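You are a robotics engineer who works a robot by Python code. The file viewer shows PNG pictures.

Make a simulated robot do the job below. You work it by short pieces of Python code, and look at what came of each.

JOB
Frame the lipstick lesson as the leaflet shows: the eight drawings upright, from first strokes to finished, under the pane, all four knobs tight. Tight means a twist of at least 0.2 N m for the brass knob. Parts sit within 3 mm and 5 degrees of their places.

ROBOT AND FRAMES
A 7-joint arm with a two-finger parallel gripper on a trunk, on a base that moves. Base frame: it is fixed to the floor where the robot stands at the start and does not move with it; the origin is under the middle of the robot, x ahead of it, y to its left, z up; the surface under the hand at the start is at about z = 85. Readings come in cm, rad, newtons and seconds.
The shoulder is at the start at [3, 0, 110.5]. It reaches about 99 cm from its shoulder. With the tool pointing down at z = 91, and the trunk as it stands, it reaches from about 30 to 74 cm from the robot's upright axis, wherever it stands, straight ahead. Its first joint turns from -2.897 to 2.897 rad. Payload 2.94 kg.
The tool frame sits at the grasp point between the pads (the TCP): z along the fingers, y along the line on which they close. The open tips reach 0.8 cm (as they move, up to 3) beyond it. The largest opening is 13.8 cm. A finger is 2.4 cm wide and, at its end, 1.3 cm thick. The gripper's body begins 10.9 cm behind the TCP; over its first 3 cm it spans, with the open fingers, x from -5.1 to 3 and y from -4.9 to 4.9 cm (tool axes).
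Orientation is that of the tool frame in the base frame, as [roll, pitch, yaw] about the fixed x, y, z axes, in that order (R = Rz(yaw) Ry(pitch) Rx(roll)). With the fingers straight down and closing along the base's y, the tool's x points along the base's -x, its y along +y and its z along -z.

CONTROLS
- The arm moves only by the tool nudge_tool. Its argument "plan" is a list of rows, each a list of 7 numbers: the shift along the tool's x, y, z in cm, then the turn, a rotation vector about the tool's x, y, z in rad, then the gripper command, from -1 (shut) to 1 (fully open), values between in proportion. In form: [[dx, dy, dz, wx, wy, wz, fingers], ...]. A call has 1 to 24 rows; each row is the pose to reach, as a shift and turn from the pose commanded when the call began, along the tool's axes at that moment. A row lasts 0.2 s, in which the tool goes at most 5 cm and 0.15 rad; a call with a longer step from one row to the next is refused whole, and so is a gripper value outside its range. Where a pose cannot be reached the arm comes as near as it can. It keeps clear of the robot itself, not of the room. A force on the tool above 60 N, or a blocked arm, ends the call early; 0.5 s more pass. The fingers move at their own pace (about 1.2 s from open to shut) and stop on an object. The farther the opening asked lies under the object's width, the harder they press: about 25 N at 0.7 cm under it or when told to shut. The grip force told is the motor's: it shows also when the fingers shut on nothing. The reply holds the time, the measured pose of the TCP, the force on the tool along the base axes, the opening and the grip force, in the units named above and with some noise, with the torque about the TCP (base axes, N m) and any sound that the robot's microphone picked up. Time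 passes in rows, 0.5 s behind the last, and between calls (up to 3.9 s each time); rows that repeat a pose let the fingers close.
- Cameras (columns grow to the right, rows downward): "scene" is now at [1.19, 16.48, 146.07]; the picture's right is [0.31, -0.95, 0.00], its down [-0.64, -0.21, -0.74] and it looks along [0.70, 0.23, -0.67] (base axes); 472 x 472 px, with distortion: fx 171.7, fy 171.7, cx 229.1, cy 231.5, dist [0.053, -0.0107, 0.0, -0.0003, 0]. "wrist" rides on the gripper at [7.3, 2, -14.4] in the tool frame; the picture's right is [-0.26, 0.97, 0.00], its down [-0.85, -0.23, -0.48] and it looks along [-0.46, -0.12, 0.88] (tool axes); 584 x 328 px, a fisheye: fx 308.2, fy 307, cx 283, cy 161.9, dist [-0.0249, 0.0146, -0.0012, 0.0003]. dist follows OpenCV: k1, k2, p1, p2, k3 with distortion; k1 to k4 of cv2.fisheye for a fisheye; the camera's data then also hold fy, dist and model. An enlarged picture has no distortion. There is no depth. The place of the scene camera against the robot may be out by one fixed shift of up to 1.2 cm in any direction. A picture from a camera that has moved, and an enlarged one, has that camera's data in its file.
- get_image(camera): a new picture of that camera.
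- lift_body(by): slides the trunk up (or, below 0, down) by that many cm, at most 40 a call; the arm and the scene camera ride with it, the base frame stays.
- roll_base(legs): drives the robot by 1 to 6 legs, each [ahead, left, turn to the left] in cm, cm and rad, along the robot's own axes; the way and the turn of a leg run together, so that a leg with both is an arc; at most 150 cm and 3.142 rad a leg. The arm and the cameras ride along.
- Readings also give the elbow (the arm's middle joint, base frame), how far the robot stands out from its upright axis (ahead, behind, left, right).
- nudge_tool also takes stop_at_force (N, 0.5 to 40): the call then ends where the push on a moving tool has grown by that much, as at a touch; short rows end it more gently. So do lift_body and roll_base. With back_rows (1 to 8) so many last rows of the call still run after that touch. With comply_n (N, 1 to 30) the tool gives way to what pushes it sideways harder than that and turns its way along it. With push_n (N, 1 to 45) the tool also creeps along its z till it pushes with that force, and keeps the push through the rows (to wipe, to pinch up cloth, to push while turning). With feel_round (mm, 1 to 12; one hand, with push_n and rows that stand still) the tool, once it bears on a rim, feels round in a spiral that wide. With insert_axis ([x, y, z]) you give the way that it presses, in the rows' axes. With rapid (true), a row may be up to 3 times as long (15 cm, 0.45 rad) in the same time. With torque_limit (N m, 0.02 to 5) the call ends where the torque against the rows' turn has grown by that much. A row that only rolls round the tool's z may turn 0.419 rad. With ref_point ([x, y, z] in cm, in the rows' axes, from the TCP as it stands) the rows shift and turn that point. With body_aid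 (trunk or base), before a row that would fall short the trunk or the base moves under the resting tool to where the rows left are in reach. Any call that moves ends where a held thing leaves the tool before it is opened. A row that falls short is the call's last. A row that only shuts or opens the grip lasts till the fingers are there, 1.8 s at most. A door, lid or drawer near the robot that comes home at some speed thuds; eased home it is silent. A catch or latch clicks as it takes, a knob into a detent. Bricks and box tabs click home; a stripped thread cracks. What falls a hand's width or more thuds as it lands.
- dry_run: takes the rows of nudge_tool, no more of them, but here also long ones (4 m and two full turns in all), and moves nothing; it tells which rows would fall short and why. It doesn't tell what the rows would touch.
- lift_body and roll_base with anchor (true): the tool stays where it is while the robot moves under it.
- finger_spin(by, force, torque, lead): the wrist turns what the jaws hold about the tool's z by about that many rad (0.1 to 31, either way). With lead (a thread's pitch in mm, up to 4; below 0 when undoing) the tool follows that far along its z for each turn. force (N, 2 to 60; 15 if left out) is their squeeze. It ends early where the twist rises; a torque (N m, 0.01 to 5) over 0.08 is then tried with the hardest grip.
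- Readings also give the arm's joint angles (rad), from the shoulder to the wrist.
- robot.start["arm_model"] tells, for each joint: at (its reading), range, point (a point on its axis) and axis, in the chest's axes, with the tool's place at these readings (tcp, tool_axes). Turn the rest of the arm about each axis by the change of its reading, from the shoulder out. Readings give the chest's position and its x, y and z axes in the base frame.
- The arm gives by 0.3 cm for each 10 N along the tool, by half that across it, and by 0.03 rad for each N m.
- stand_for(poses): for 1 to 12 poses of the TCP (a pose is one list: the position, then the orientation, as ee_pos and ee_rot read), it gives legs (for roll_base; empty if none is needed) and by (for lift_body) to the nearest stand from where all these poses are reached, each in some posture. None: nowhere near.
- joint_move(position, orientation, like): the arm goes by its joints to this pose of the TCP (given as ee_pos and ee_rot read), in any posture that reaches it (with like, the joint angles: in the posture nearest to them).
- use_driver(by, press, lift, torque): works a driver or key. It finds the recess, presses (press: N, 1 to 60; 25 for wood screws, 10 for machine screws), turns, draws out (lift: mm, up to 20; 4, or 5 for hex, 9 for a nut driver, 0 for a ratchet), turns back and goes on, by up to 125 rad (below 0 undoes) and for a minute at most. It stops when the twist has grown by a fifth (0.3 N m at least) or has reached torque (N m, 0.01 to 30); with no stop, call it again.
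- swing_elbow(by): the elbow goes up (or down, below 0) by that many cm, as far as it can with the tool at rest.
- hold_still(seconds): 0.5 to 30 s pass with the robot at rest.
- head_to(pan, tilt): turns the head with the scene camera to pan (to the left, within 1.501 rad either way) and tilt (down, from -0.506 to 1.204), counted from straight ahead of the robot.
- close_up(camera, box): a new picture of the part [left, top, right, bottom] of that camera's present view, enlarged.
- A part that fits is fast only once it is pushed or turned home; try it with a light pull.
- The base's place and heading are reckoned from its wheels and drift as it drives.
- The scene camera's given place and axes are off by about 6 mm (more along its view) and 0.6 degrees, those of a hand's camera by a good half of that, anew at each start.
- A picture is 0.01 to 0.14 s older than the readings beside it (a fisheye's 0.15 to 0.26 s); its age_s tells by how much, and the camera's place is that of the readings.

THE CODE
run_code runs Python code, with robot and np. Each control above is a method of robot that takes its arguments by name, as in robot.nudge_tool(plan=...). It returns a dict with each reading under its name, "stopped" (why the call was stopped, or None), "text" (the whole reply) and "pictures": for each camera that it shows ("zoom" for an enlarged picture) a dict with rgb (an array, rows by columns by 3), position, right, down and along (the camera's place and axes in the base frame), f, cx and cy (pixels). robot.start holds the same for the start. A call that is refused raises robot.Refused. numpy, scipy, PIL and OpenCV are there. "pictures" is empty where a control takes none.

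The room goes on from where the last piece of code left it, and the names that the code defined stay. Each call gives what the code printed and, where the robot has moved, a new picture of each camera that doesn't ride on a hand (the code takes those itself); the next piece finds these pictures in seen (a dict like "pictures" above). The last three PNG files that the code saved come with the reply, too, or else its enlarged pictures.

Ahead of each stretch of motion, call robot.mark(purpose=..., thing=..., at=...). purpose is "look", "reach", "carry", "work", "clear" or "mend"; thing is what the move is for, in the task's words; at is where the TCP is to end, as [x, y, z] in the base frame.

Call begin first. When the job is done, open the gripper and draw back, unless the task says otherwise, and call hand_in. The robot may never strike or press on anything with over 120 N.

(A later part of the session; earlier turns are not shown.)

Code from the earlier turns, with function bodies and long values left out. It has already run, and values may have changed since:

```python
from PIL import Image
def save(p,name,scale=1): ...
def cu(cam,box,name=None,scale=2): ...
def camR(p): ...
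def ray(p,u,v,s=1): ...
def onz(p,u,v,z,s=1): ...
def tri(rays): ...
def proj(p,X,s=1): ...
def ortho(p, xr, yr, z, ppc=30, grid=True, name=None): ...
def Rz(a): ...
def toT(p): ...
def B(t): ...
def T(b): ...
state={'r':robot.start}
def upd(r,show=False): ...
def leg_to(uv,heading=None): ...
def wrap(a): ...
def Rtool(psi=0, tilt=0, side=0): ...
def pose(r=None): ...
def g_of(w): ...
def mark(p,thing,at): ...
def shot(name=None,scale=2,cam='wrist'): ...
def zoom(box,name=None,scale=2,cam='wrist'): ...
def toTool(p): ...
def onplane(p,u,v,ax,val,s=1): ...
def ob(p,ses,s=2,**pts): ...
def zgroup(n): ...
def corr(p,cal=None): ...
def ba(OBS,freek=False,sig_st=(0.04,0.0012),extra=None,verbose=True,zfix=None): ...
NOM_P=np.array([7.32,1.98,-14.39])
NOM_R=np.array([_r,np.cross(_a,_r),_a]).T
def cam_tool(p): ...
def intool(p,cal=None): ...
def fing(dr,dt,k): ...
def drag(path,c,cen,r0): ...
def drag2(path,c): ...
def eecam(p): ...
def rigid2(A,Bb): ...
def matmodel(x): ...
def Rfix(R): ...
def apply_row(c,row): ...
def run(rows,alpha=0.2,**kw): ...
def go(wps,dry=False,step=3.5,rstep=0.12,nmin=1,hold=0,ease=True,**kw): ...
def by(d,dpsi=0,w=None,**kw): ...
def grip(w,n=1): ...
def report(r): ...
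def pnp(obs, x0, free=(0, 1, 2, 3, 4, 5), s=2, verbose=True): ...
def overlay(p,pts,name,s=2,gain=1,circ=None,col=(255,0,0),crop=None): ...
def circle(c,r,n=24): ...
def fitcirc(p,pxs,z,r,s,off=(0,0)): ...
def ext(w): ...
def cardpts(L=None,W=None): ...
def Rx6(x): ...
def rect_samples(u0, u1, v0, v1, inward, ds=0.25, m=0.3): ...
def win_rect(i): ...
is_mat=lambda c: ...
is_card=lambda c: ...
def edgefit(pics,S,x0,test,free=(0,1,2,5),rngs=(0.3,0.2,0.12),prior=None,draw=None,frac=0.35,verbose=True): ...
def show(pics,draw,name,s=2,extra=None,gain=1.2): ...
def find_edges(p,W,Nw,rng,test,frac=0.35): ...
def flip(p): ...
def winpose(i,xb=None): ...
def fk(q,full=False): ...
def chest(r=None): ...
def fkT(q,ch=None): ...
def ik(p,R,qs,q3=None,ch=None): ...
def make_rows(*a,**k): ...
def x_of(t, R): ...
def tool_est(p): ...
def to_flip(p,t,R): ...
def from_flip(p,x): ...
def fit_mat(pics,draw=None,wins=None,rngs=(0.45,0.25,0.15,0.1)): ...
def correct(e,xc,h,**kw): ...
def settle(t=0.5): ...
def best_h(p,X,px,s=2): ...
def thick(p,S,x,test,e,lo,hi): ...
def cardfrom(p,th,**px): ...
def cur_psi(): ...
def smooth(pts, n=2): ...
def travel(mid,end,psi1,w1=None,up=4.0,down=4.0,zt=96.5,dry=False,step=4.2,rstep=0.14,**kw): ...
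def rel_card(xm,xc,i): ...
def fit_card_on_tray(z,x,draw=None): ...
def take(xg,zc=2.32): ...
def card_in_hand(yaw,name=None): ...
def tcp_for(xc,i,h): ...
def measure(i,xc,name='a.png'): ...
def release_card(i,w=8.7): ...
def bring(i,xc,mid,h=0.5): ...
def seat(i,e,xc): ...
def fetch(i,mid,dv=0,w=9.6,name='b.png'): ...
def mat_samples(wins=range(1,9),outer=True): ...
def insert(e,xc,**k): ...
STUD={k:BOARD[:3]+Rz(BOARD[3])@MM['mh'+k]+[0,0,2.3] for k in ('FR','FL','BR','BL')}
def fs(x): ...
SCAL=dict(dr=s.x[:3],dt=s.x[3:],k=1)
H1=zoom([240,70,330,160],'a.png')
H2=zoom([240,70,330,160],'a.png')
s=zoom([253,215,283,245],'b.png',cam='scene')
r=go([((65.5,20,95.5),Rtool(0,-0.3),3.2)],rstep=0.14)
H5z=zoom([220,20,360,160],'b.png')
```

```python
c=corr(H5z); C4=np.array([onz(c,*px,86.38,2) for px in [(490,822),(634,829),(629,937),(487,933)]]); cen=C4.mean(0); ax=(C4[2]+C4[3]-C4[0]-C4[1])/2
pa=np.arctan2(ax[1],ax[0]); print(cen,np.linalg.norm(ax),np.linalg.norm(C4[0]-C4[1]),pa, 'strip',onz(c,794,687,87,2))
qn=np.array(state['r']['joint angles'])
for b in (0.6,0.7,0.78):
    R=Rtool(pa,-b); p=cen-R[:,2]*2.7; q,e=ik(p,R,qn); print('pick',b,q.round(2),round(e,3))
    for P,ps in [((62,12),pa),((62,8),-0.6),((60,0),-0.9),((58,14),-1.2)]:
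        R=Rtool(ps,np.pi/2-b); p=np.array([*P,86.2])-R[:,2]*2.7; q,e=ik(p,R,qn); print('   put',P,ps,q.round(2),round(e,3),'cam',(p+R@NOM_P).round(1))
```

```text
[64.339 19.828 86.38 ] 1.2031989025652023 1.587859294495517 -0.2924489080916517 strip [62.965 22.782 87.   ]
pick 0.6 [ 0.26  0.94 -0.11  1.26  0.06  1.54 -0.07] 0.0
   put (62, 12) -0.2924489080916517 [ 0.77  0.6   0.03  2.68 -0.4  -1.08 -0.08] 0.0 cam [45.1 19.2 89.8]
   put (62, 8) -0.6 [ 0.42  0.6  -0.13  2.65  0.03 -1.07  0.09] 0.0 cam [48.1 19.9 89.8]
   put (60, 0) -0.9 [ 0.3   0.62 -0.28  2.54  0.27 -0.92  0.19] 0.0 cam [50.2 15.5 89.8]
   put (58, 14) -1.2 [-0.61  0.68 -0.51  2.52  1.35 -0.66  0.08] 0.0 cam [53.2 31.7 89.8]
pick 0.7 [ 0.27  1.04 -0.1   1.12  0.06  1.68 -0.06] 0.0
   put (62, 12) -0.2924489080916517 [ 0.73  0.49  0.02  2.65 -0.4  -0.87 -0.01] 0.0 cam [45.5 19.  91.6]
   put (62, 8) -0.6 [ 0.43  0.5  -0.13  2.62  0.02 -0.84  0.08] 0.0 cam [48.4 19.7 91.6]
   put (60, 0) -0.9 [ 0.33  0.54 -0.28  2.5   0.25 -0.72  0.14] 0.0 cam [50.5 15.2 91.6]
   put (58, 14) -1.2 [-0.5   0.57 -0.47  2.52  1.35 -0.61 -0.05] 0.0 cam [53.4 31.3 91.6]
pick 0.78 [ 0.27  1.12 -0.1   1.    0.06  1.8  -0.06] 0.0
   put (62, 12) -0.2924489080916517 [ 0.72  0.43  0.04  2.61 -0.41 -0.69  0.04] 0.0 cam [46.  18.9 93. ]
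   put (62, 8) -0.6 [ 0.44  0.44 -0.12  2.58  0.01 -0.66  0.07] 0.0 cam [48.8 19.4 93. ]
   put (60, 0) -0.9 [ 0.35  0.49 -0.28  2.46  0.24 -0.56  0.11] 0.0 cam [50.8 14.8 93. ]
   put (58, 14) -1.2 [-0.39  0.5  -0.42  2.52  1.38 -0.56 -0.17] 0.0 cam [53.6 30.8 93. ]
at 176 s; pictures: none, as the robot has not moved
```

```python
Rp=Rtool(pa,-0.8); xin=np.array([-0.68,0,2.68])
for ps in (0.7,0.9,1.1):
    R=Rtool(ps,np.pi/2-0.8); p=STUD['BL']+[0,0,1.6]-R@xin; q,e=ik(p,R,np.array([-0.3,0.7,0,1.5,0.5,0.4,-0.5]),0); print('put',ps,q.round(2),round(e,3),'cam',(p+R@NOM_P).round(1),fkT(q)[2][[3,5]].round(1))
tg=cen-Rp@xin; mark('mend','spacer',tg)
r=go([(tg+[0,0,4.5],Rp,2.3),(tg+[0,0,1.7],Rp)],step=2.0); settle()
H6=zoom([230,60,350,180],'a.png')
```

```text
put 0.7 [-0.31  0.75  0.    1.62  1.44  0.26 -1.72] 0.0 cam [74.8 54.4 97.2] [[ 47.8  42.1 134.3]
 [ 73.2  50.5 111.5]]
put 0.9 [-0.24  0.8   0.    1.53  1.25  0.46 -1.71] 0.0 cam [77.  51.7 97.2] [[ 49.4  40.6 133.1]
 [ 76.3  47.5 111.5]]
put 1.1 [-0.19  0.87  0.    1.39  1.09  0.66 -1.73] 0.0 cam [79.8 49.4 97.2] [[ 51.2  39.5 131. ]
 [ 79.9  45.2 111.5]]
t 177.6 T [65.69 19.37 90.45] psi -0.2935 z [-0.692  0.204 -0.692] F [-0.2 -0.5 -1. ] M [0.03 0.   0.05] open 2.27 gf 0.0 ch 110.35 q [0.26, 1.1, -0.12, 1.01, 0.06, 1.85, -0.06]
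at 178 s; pictures: scene, a.png
```

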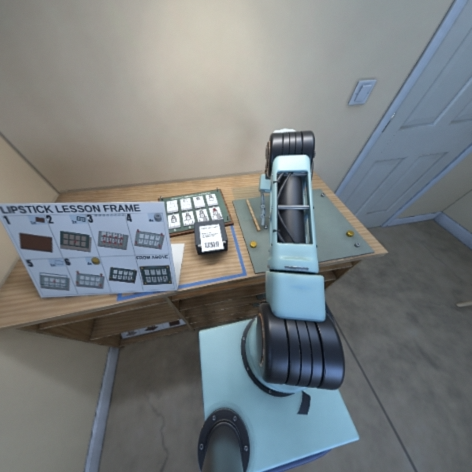

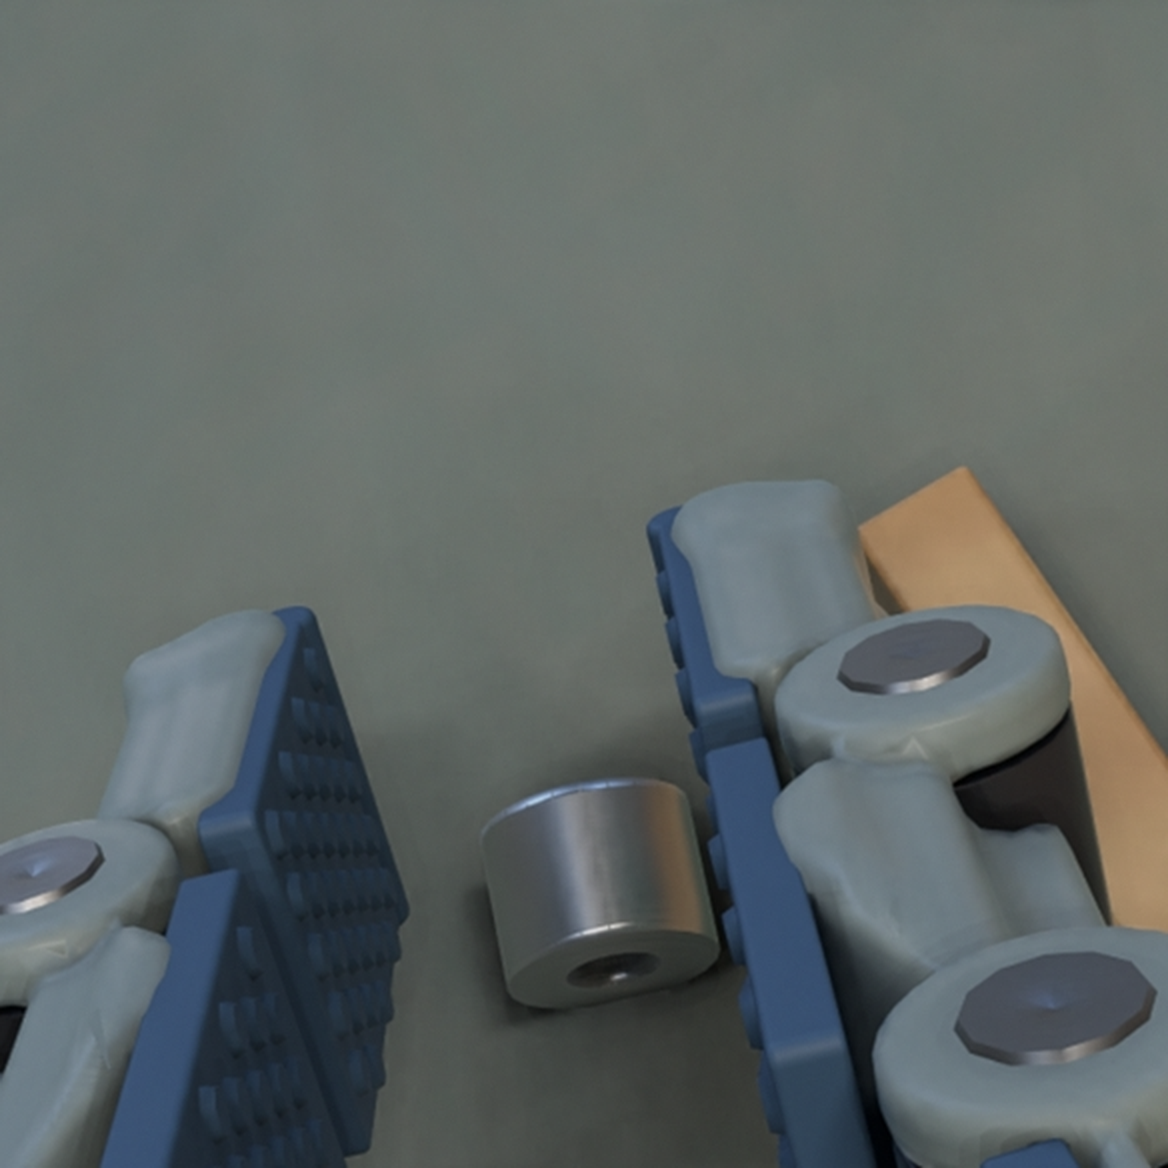

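```python
def incmd(p):
    # the picture with its camera placed by the commanded pose
    t,R=state['cmd']; q=dict(p); q['position']=t+R@NOM_P; q['right'],q['down'],q['along']=(R@NOM_R).T; return corr(q)
c=incmd(H6); Fc=onz(c,612,970,86.38,2); axv=np.array([np.cos(pa),np.sin(pa),0]); cen2=Fc-0.6*axv
print(cen2,cen,np.linalg.norm(onz(c,506,987,86.38,2)-onz(c,719,946,86.38,2)),state['cmd'][0],tool_est(H6)[0])
p,R=state['cmd']; tg=cen2-R@xin
r=go([(tg+[0,0,0.7],R),(tg+[0,0,-0.45],R)],step=0.2,ease=False,stop_at_force=2)
H7=zoom([230,60,350,180],'a.png')
```

```text
[64.319 19.875 86.38 ] [64.339 19.828 86.38 ] 1.609771167506347 [65.72  19.401 90.438] [65.669 19.381 90.429]
t 180.7 T [65.65 19.46 88.66] psi -0.2929 z [-0.691  0.205 -0.693] F [-0.4  1.1  1.8] M [0.01 0.04 0.  ] open 2.27 gf 0.0 ch 110.34 q [0.27, 1.12, -0.12, 1.01, 0.06, 1.82, -0.06] STOP
   > stopped in row 11: the force on the tool changed by as much as was asked; the commanded pose now lies on the row's line, as far along as the tool got
at 181 s; pictures: scene, a.png
```

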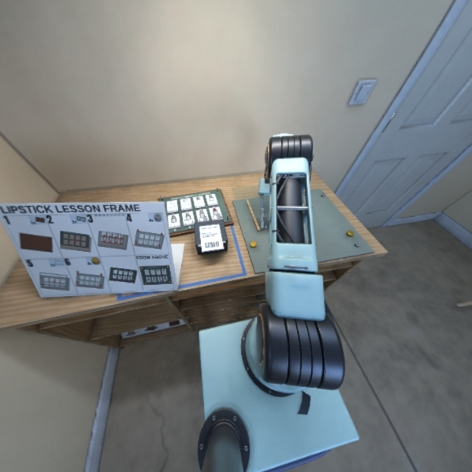

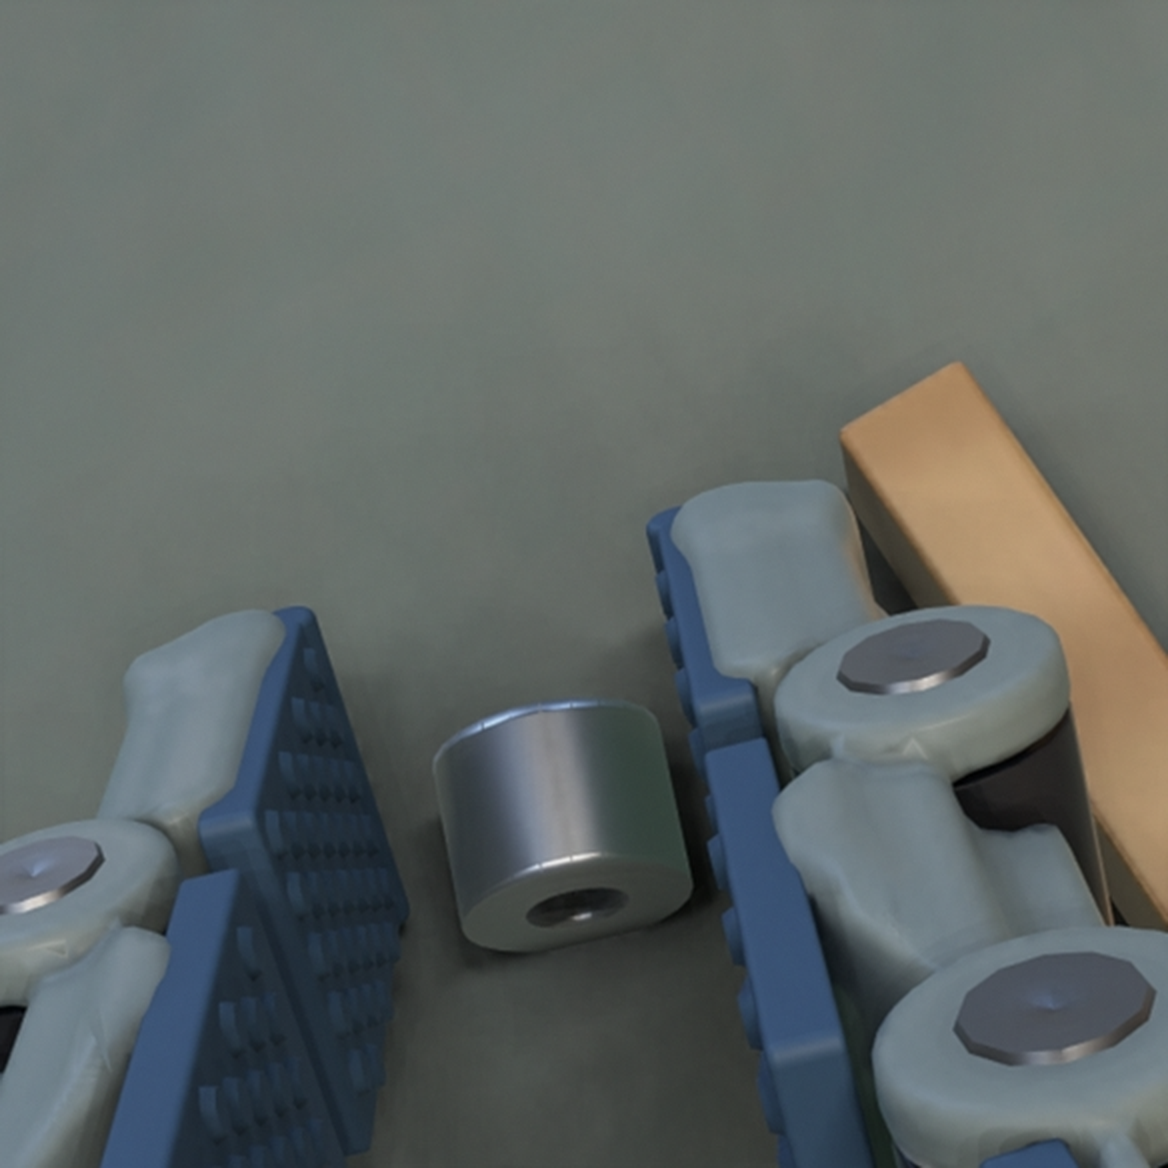

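```python
r=by((0,0,0.05),w=1.95); r=grip(1.1); settle()
H8=zoom([260,110,330,180])
r=by((0,0,1.0),step=0.5); settle()
H9=zoom([260,110,330,180]); r=settle(2.0); report(r)
H10=zoom([260,110,330,180])
Image.fromarray(np.hstack([H8['rgb'],H9['rgb'],H10['rgb']])).save('a.png')
```

```text
t 181.3 T [65.66 19.46 88.65] psi -0.2929 z [-0.691  0.205 -0.693] F [-0.1 -0.3  0. ] M [-0.01  0.01 -0.04] open 1.88 gf 0.0 ch 110.35 q [0.27, 1.12, -0.12, 1.01, 0.06, 1.82, -0.06] 
t 182.1 T [65.76 19.42 88.77] psi -0.2929 z [-0.691  0.204 -0.694] F [ 2.6 -0.4  3.1] M [ 0.   -0.03  0.03] open 1.48 gf 13.3 ch 110.35 q [0.27, 1.12, -0.12, 1.01, 0.06, 1.82, -0.06] 
   > mean force: [0.25, 0.13, 0.91]
t 183.4 T [65.74 19.4  89.73] psi -0.2924 z [-0.693  0.206 -0.691] F [ 1.  -0.6 -0.3] M [ 0.   -0.02 -0.02] open 1.48 gf 12.6 ch 110.35 q [0.26, 1.1, -0.12, 1.01, 0.06, 1.83, -0.06] 
t 185.9 T [65.74 19.39 89.72] psi -0.2924 z [-0.693  0.206 -0.691] F [ 0.3  0.1 -0.3] M [-0.01  0.   -0.03] open 1.48 gf 13.4 ch 110.35 q [0.26, 1.1, -0.12, 1.01, 0.06, 1.83, -0.06] 
   > mean force: [-0.12, -0.12, -0.07]
at 186 s; pictures: scene, a.png
```

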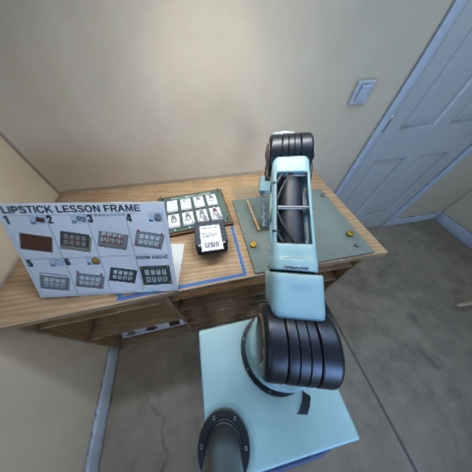

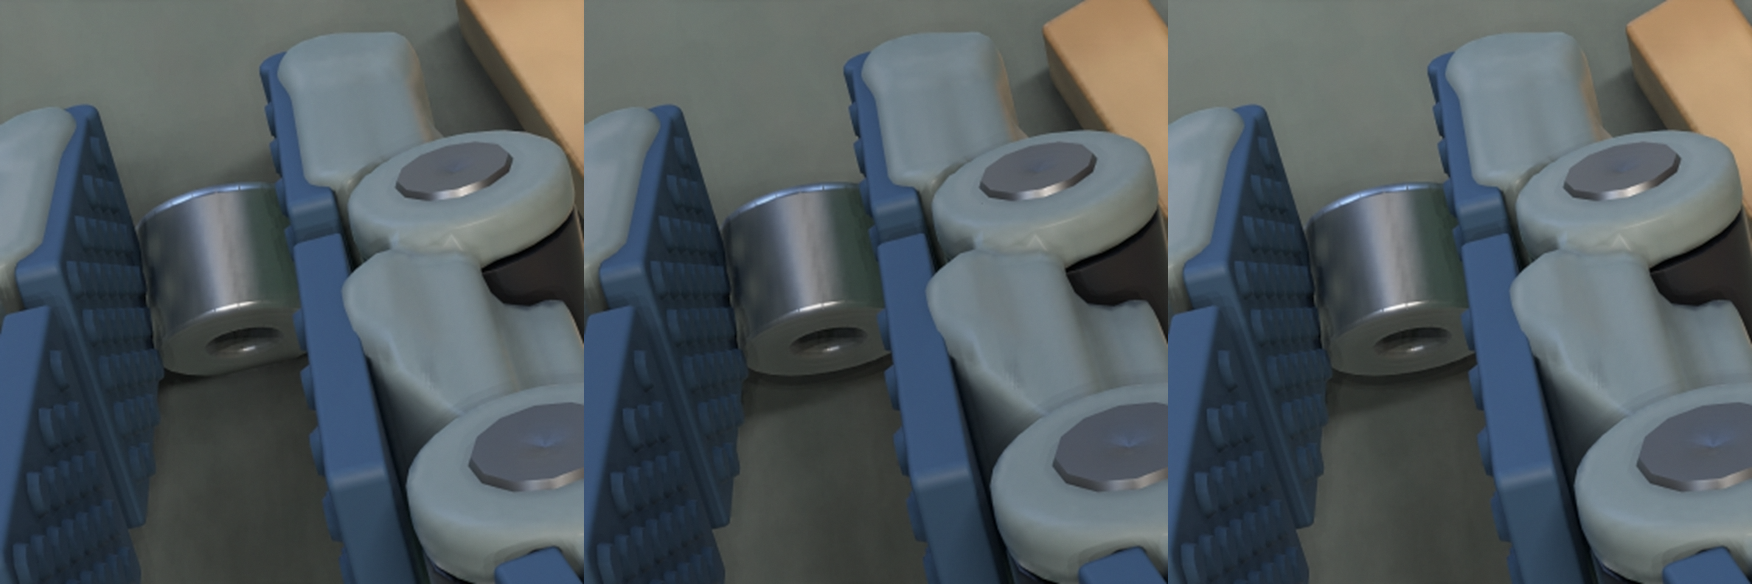

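```python
up_t=Rp.T@np.array([0,0,1.]); ax_t=Rp.T@axv
o,d=ray(intool(H10),244,341,1); hgt=up_t@np.array([-1.2,0,3.18])-0.05+0.8
Xt=o+d*(hgt-up_t@o)/(up_t@d); xs_c=Xt-0.6*ax_t; print('top face',Xt,'centre',xs_c,'axis',ax_t)
Rq=Rtool(1.0,np.pi/2-0.8); print(Rq@ax_t)
tg=STUD['BL']+[0,0,0.9+0.6]-Rq@xs_c
p,R=state['cmd']
wps=[(p+[0,0,4],Rtool(-0.25,-0.72)),((71,28,99),Rtool(0.1,-0.3)),((79,46,100),Rtool(0.6,0.25)),(tg+[-1.2,-2.5,4],Rtool(0.95,0.7)),(tg+[0,0,2],Rq),(tg,Rq)]
d=go(wps,dry=True,step=3.2,rstep=0.11)
if 'every row' in d['text']:
    mark('carry','spacer',tg-[0,0,1.9])
    r=go(wps,step=3.2,rstep=0.11); settle()
    J1=shot('b.png'); J1z=zoom([240,80,330,170],'a.png')
```

```text
top face [-1.075  0.     2.233] centre [-0.657  0.     2.663] axis [-0.697  0.    -0.717]
[0. 0. 1.]
21 every row is in reach
t 187.7 T [69.42 25.66 97.53] psi 0.0066 z [-0.41   0.009 -0.912] F [-0.2  0.4  0.5] M [-0.03 -0.04  0.02] open 1.13 gf 0.1 ch 110.53 q [0.12, 0.73, -0.05, 1.32, -0.02, 1.52, -0.16] STOP
   > stopped in row 7: the held thing left the tool; the commanded pose is now the measured one
at 188 s; pictures: scene, b.png, a.png
```

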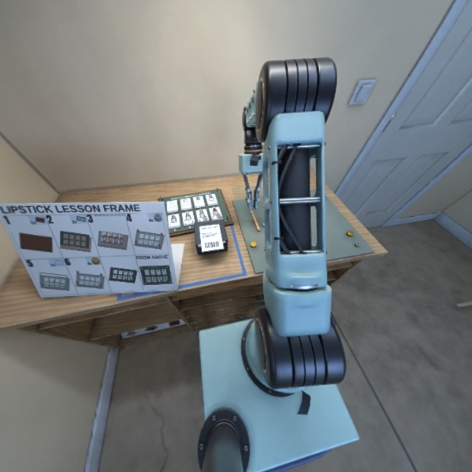

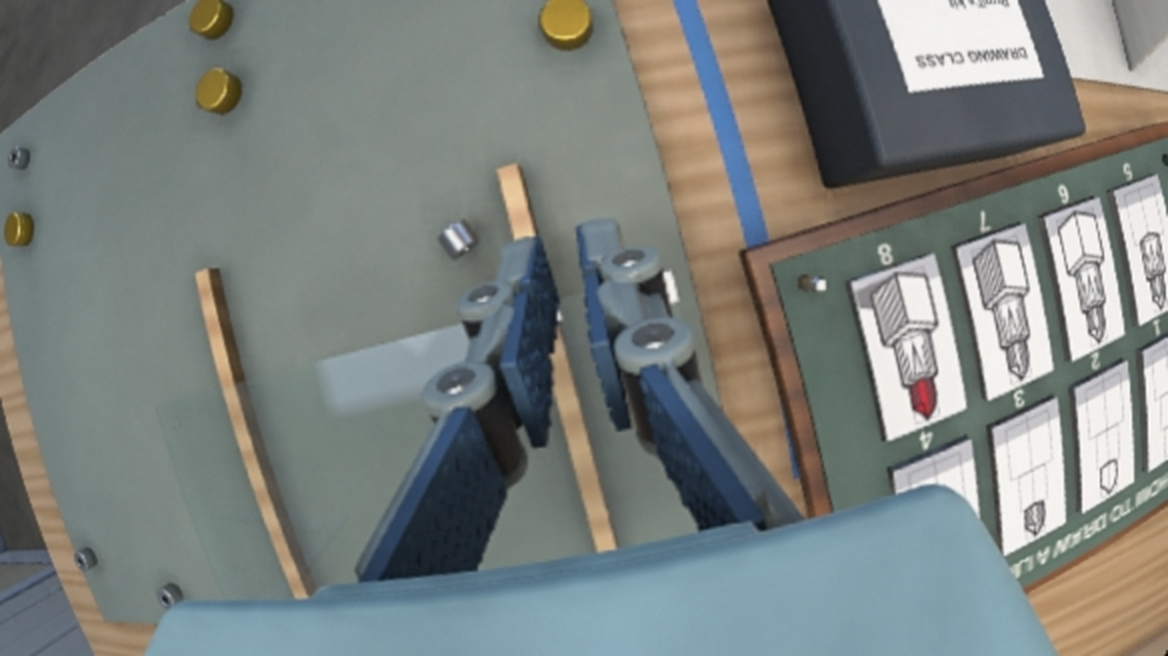

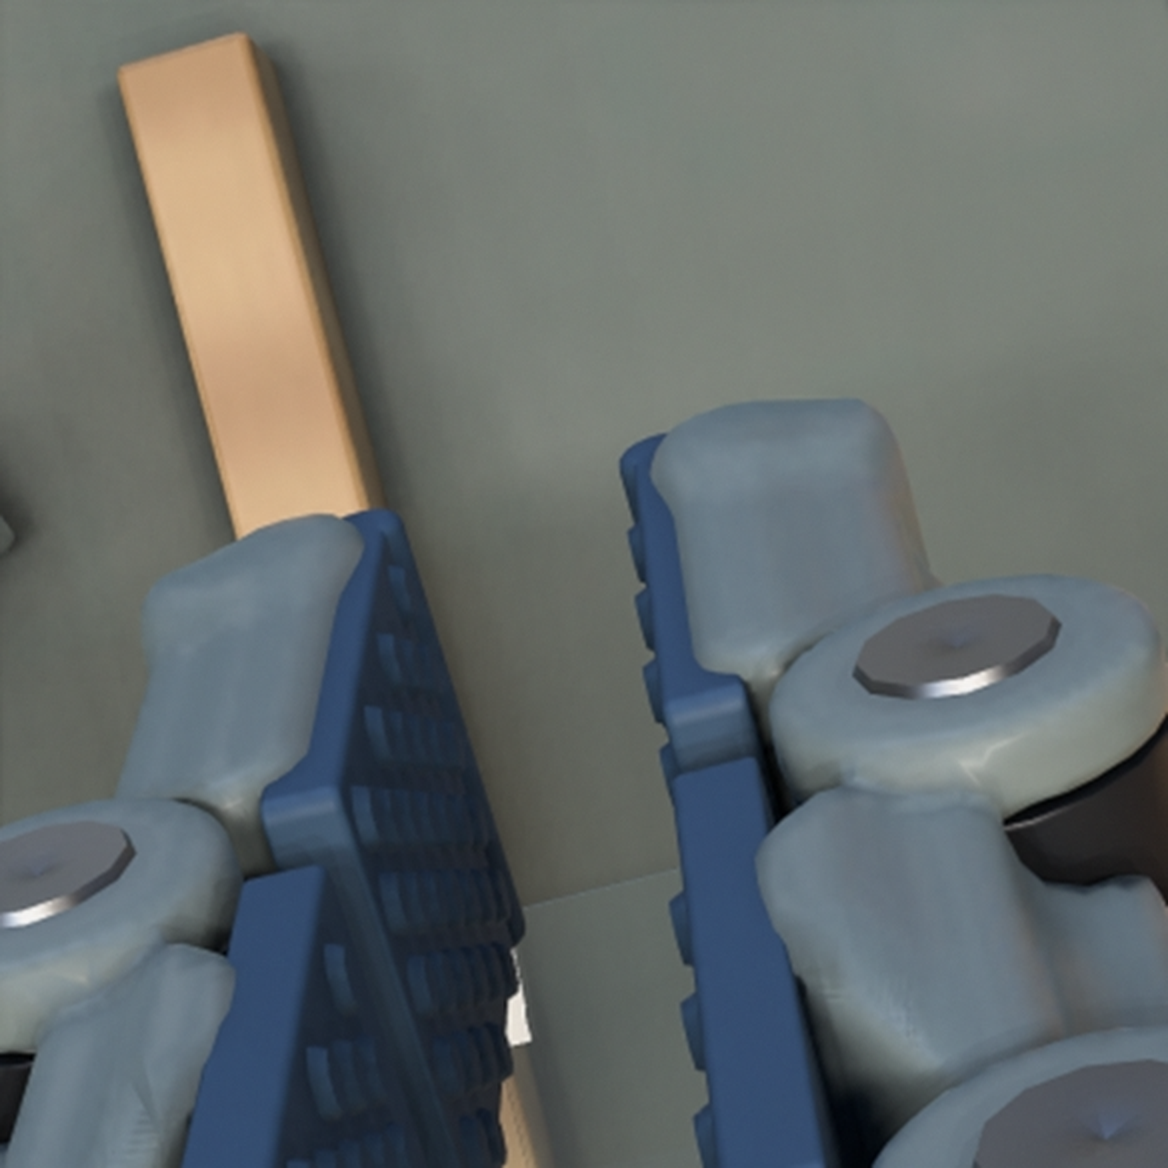

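```python
print(r['text'][-200:])
J2=zoom([195,85,265,155],'a.png')
```

```text
es: [[0.9474, 0.32, 0.0008], [-0.32, 0.9474, -0.0007], [-0.001, 0.0004, 1.0]]
head pan, tilt: [-0.199, 0.899]
stopped in row 7: the held thing left the tool; the commanded pose is now the measured one
at 188 s; pictures: a.png
```

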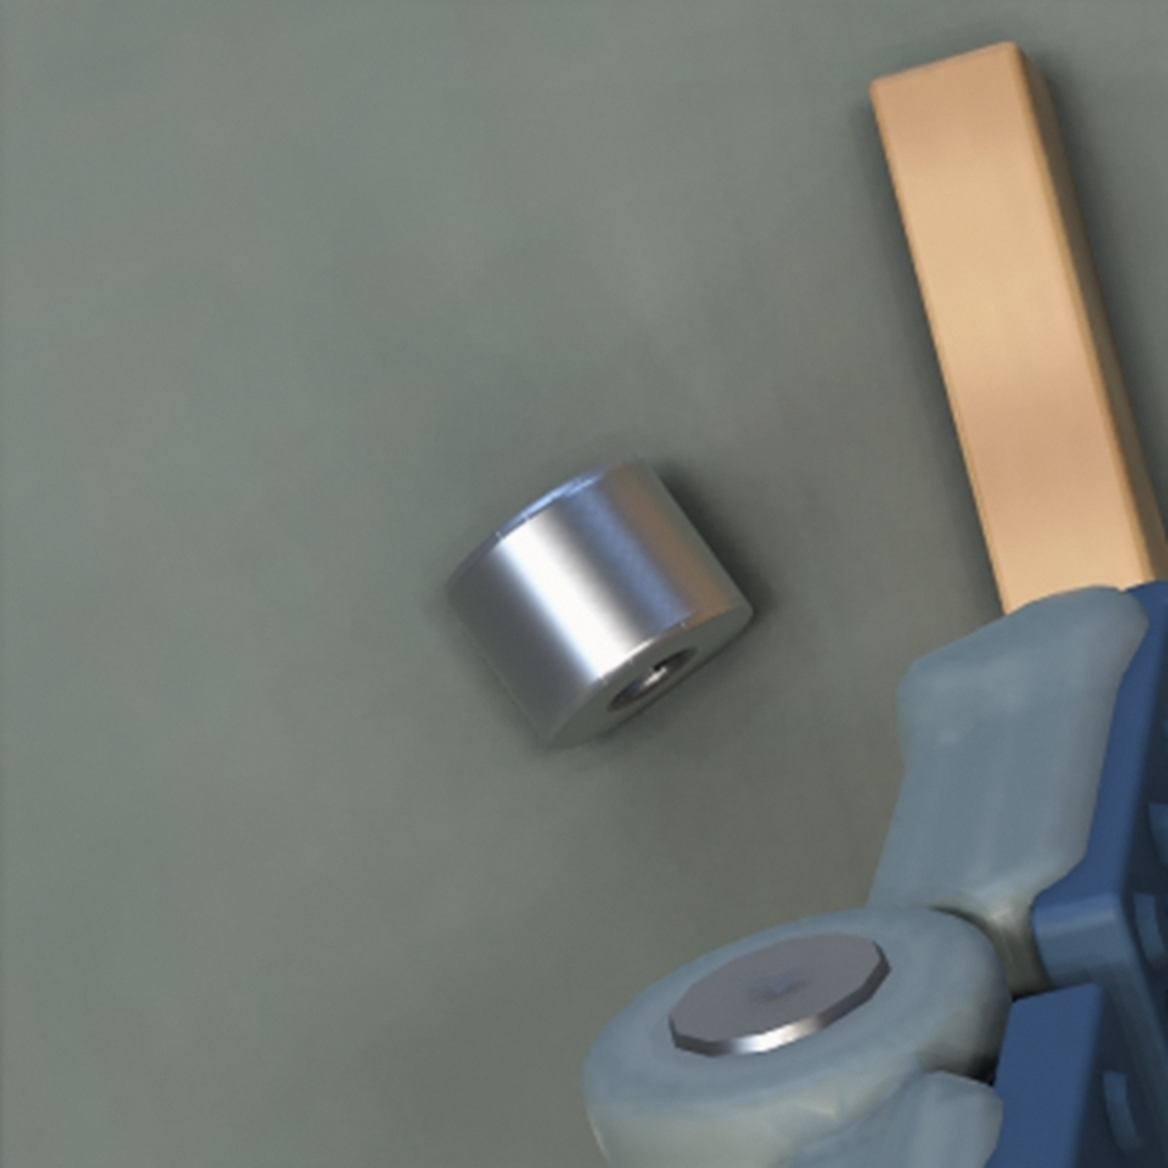

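```python
c=corr(J2); A_=onz(c,545,745,86.38,2);B_=onz(c,752,610,86.38,2);Fc=onz(c,652,678,86.38,2);C_=onz(c,446,592,86.38,2);D_=onz(c,645,460,86.38,2)
ax=(A_+B_-C_-D_)/2; pa=np.arctan2(ax[1],ax[0]); pb=np.arctan2(-(B_-A_)[0],(B_-A_)[1]); pa=(pa+pb)/2; axv=np.array([np.cos(pa),np.sin(pa),0]); cen=Fc-0.6*axv
print(cen,pa,pb,np.linalg.norm(ax),'strip',onz(c,871,86,87,2),onz(c,1005,612,87,2))
for p,s,l,r_ in [(H1,2,(218,686),(810,535)),(H2,2,(360,655),(660,580)),(H10,1,(94,106),(259,70)),(J1z,2,(401,516),(620,458)),(H7,2,(314,611),(646,525))]:
    print(onplane(intool(p),*l,2,3.0,s),onplane(intool(p),*r_,2,3.0,s))
```

```text
[65.724 20.274 86.38 ] 0.34066480833085905 0.3207439190533923 1.181817142082879 strip [63.137 22.894 87.   ] [66.493 22.925 87.   ]
[ 1.124 -1.528  3.   ] [1.115 1.518 3.   ]
[ 1.095 -0.794  3.   ] [1.083 0.749 3.   ]
[ 1.116 -0.77   3.   ] [1.059 0.706 3.   ]
[ 1.077 -0.583  3.   ] [1.084 0.538 3.   ]
[ 1.114 -1.162  3.   ] [1.116 1.143 3.   ]
at 188 s; pictures: none, as the robot has not moved
```

```python
Rp=Rtool(0.21,-0.78); xin=np.array([-0.66,0,2.66])
tg=cen-Rp@xin; mark('mend','spacer',tg)
r=go([(tg+[0,0,4.0],Rp,2.15),(tg+[0,0,1.8],Rp)],step=2.0); settle()
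J3=zoom([230,60,350,180],'a.png')
```

```text
t 189.8 T [67.14 20.51 90.59] psi 0.2010 z [-0.69  -0.141 -0.71 ] F [ 1.2  0.  -0.1] M [0.02 0.03 0.01] open 2.12 gf 0.0 ch 110.46 q [0.12, 1.05, -0.08, 1.08, -0.19, 1.75, -0.33]
at 190 s; pictures: scene, a.png
```

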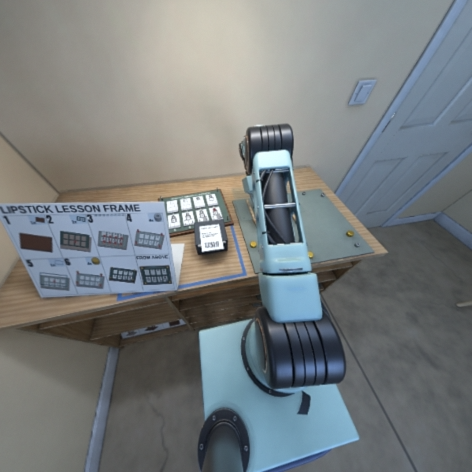

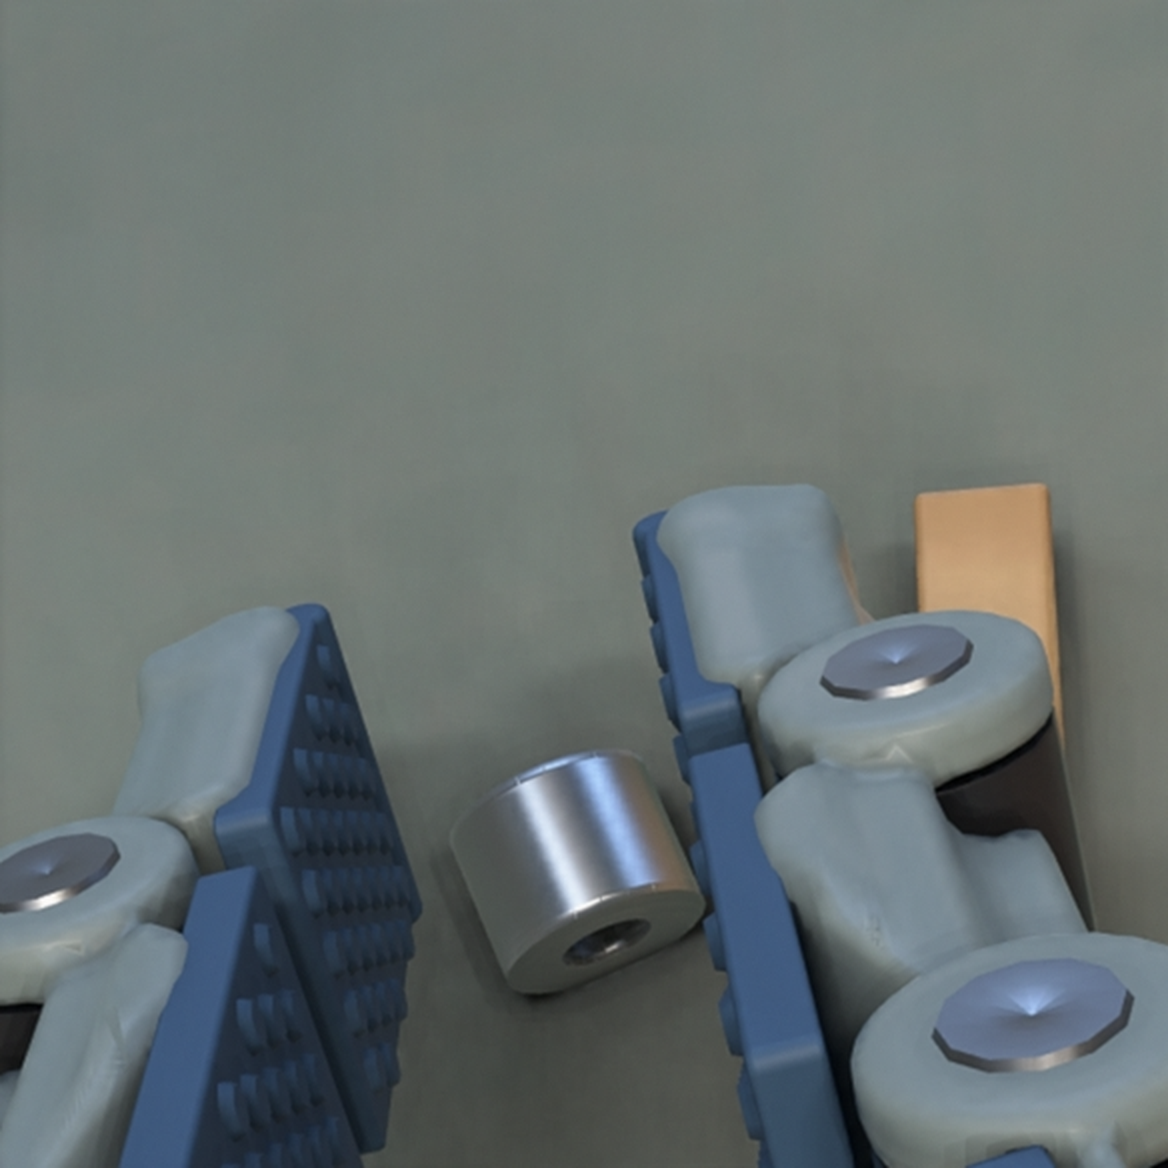

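```python
import inspect
print(state['cmd'])
print(pose())
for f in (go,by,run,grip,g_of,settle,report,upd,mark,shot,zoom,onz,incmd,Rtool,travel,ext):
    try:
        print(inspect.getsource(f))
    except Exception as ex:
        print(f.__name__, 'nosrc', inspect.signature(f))
J4=shot('J4')
```

```text
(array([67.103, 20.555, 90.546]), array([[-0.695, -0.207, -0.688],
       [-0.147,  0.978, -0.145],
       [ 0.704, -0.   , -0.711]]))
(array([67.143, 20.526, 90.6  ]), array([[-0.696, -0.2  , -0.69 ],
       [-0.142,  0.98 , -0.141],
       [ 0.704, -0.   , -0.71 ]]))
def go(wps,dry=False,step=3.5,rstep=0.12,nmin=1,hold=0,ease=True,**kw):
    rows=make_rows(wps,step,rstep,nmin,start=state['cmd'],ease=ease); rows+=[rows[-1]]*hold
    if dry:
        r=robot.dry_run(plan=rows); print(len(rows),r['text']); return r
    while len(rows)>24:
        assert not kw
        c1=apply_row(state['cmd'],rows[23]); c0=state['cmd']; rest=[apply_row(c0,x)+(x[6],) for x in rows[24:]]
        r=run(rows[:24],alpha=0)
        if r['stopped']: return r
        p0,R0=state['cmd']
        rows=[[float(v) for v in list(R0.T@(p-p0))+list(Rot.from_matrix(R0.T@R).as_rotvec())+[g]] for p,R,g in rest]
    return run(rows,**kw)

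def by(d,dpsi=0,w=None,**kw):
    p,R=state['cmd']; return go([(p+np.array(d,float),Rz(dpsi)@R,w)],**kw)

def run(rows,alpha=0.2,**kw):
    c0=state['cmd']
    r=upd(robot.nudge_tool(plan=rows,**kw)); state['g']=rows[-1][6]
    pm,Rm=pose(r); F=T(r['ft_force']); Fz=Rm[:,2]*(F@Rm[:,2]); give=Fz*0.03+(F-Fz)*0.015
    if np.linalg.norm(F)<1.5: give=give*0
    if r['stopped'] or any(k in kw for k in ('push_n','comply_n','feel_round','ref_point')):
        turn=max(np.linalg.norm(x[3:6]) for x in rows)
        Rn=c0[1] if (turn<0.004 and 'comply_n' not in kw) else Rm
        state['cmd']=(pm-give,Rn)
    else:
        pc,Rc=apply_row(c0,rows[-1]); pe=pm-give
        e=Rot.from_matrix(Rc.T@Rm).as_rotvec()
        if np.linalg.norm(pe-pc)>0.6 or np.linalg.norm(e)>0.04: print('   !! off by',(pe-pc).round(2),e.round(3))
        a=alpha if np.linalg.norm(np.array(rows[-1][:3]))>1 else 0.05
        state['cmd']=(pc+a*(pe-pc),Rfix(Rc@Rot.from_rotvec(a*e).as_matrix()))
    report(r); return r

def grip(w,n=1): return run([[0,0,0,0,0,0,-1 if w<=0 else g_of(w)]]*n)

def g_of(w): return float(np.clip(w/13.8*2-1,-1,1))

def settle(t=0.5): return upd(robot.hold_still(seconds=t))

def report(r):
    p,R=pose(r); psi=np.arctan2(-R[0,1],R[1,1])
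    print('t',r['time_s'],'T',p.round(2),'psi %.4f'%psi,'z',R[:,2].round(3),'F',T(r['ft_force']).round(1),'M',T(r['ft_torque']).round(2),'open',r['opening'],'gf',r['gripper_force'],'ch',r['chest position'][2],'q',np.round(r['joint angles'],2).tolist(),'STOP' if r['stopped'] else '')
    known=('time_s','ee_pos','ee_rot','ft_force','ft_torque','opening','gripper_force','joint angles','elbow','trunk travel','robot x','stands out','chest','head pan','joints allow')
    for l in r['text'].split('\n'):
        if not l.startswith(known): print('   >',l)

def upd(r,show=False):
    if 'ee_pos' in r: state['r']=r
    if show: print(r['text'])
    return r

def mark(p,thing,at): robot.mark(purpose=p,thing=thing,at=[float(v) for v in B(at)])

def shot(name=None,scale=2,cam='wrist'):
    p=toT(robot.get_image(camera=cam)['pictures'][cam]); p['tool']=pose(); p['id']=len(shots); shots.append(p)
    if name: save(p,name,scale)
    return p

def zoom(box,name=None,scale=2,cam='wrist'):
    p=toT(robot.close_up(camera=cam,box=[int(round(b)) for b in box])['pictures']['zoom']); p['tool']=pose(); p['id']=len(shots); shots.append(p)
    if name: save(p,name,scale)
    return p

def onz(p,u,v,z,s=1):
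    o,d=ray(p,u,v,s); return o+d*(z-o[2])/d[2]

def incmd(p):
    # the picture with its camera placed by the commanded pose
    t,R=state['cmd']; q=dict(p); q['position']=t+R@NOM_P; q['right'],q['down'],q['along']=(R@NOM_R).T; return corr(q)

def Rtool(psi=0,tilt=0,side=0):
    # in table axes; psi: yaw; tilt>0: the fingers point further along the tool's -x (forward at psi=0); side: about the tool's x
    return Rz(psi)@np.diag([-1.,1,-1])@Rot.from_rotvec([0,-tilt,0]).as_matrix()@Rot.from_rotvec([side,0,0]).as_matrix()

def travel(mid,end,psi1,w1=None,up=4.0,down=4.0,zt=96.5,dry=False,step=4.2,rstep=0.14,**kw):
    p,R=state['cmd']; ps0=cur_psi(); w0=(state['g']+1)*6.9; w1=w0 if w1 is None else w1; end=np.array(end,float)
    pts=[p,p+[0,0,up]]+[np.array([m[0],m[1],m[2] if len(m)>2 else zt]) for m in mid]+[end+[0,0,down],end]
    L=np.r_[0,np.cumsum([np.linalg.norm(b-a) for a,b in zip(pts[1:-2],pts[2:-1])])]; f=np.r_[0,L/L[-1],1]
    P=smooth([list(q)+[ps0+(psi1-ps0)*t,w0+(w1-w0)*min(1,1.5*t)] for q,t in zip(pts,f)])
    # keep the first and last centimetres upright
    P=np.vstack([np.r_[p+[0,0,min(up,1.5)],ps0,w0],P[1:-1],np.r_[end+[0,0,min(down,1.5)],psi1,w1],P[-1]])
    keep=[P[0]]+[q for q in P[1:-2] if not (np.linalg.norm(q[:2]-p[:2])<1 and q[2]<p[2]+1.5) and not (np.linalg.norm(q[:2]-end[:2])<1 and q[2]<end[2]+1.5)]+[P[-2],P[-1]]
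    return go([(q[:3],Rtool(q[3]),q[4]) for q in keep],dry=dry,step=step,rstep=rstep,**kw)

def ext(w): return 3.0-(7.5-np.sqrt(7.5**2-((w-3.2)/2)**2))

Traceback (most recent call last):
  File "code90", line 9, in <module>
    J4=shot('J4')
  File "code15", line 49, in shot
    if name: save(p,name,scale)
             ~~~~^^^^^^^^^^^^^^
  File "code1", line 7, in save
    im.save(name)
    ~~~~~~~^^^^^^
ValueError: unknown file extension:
at 190 s; pictures: none, as the robot has not moved
```

```python
J4=shot('J4.png')
S=shot('S.png',cam='scene')
c=incmd(J3); Fc=onz(c,606,941,86.38,2); print(Fc, cen, axv, xin)
print(J3['cx'],J3['cy'],J3['f'],J3['rgb'].shape)
save(J3,'J3.png',2)
```

```text
[66.065 20.382 86.38 ] [65.724 20.274 86.38 ] [0.943 0.334 0.   ] [-0.66  0.    2.66]
256.6 498.9 1417.7 (584, 584, 3)
at 190 s; pictures: J4.png, S.png, J3.png
```

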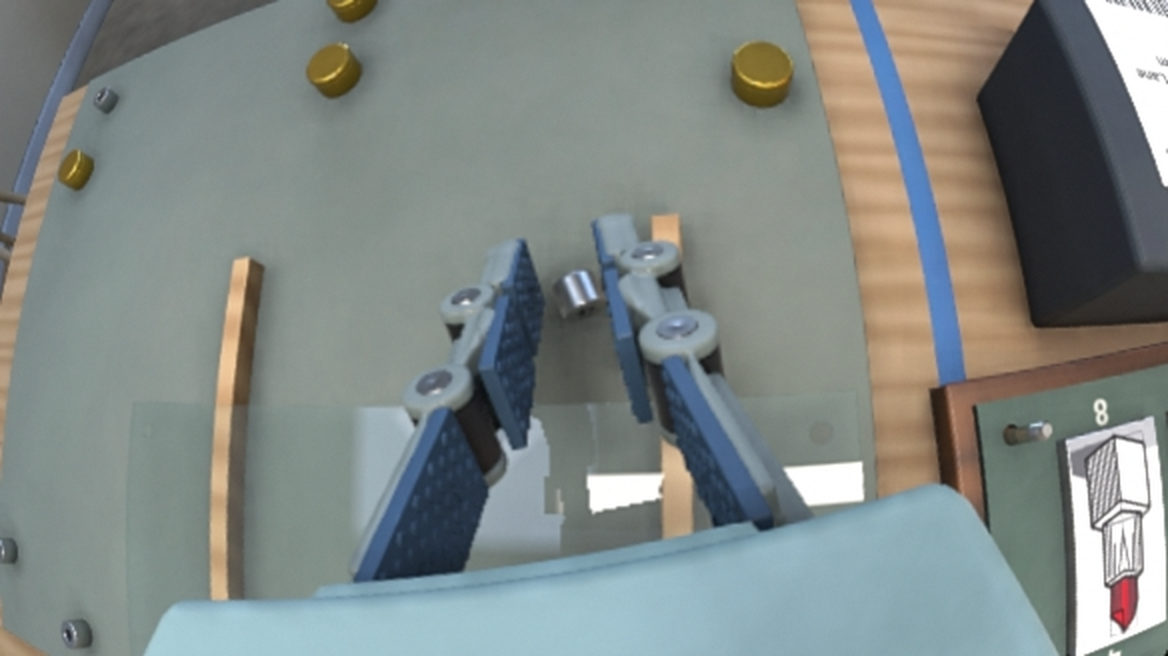

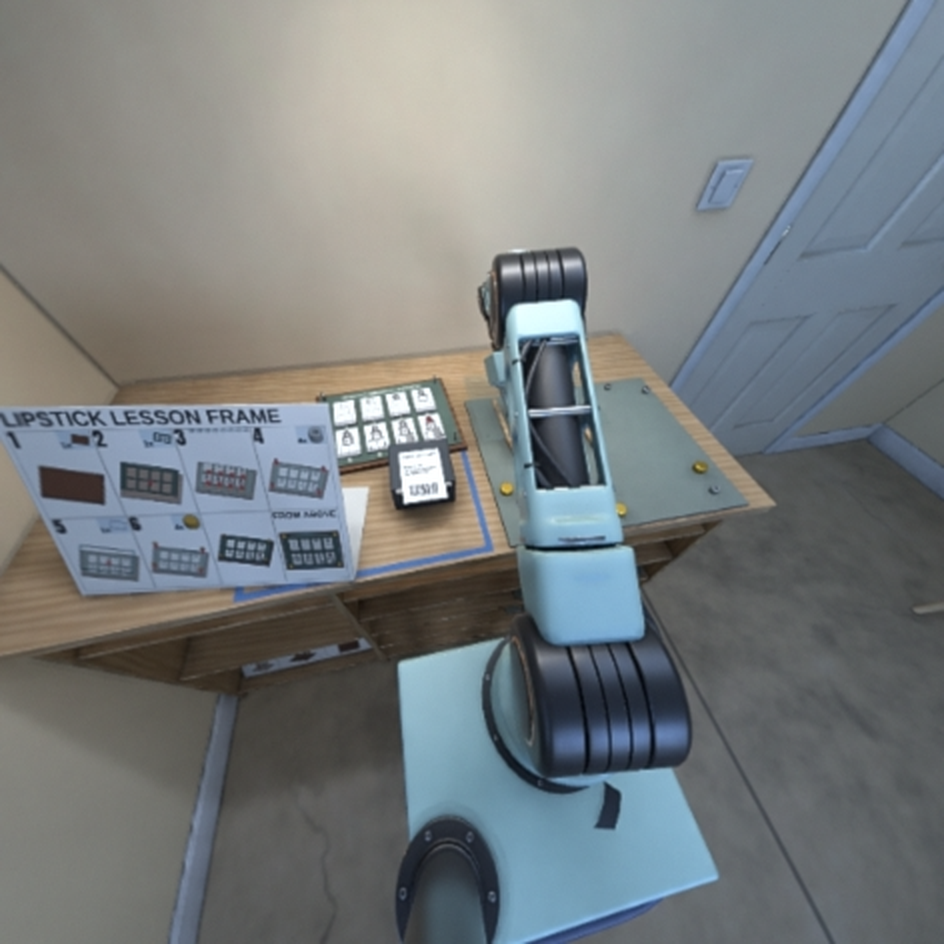

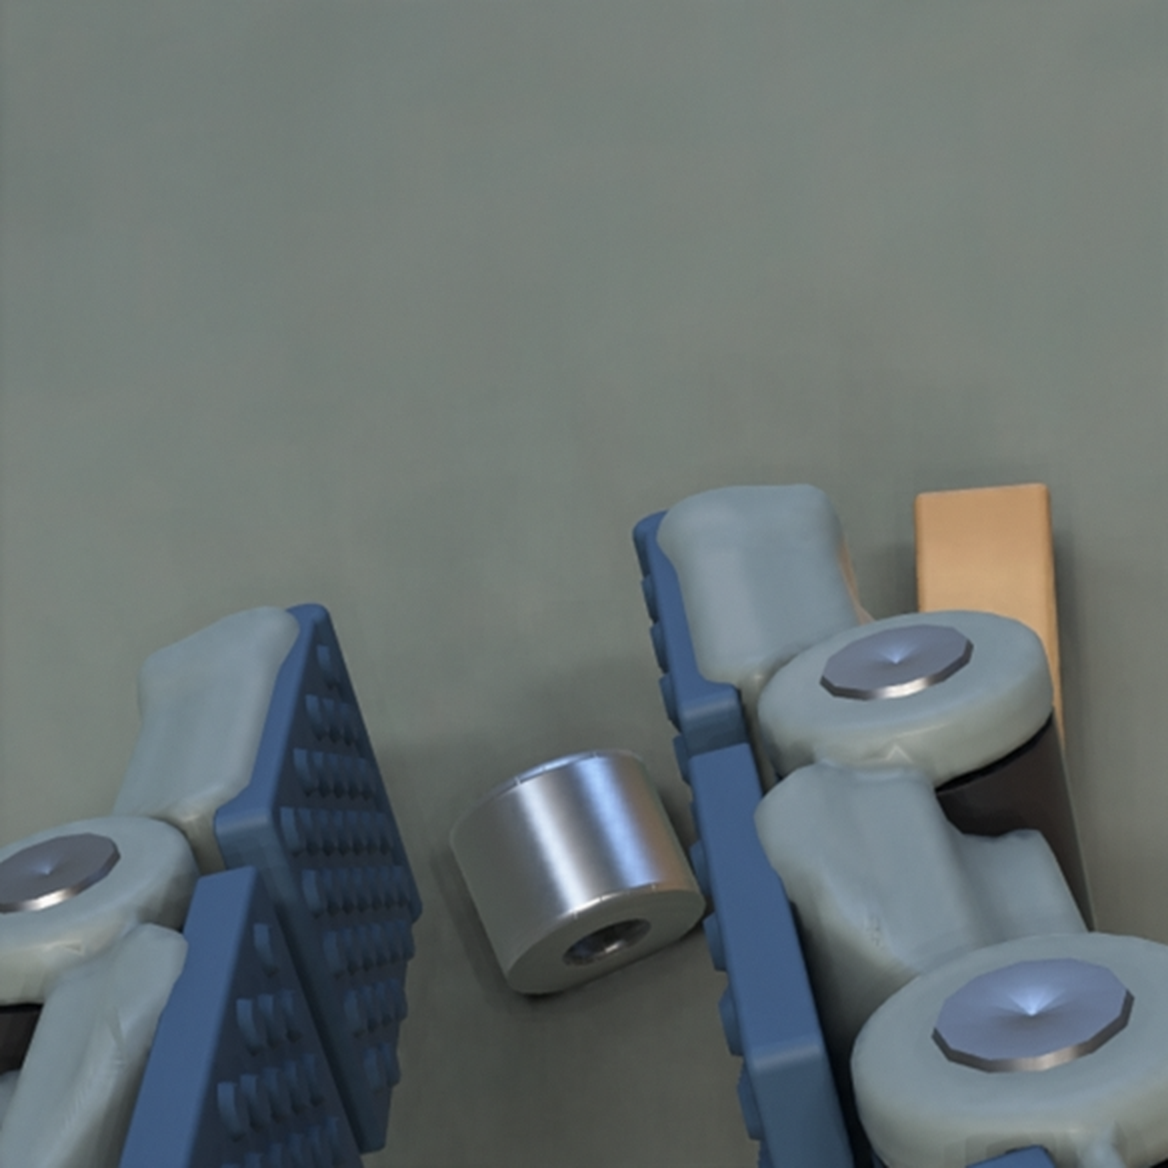

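```python
R=state['cmd'][1]
cen2=Fc-0.6*axv; tg=cen2-R@xin; print(cen2,tg)
mark('mend','spacer',tg)
r=go([(tg+[0,0,0.7],R),(tg+[0,0,-0.15],R)],step=0.35,ease=False,stop_at_force=2)
settle()
K1_=zoom([230,70,350,190],'K1.png')
print(state['cmd'][0], state['cmd'][1].T@(cen2-state['cmd'][0]))
```

```text
[65.499 20.182 86.38 ] [66.871 20.472 88.735]
t 192.3 T [66.97 20.38 88.65] psi 0.2010 z [-0.69  -0.141 -0.71 ] F [ 0.  -0.3  1.4] M [-0.02  0.01 -0.02] open 2.12 gf 0.0 ch 110.45 q [0.12, 1.07, -0.08, 1.09, -0.19, 1.72, -0.33] STOP
   > stopped in row 6: the force on the tool changed by as much as was asked; the commanded pose now lies on the row's line, as far along as the tool got
[66.97  20.382 88.65 ] [-0.545  0.109  2.655]
at 193 s; pictures: scene, K1.png
```

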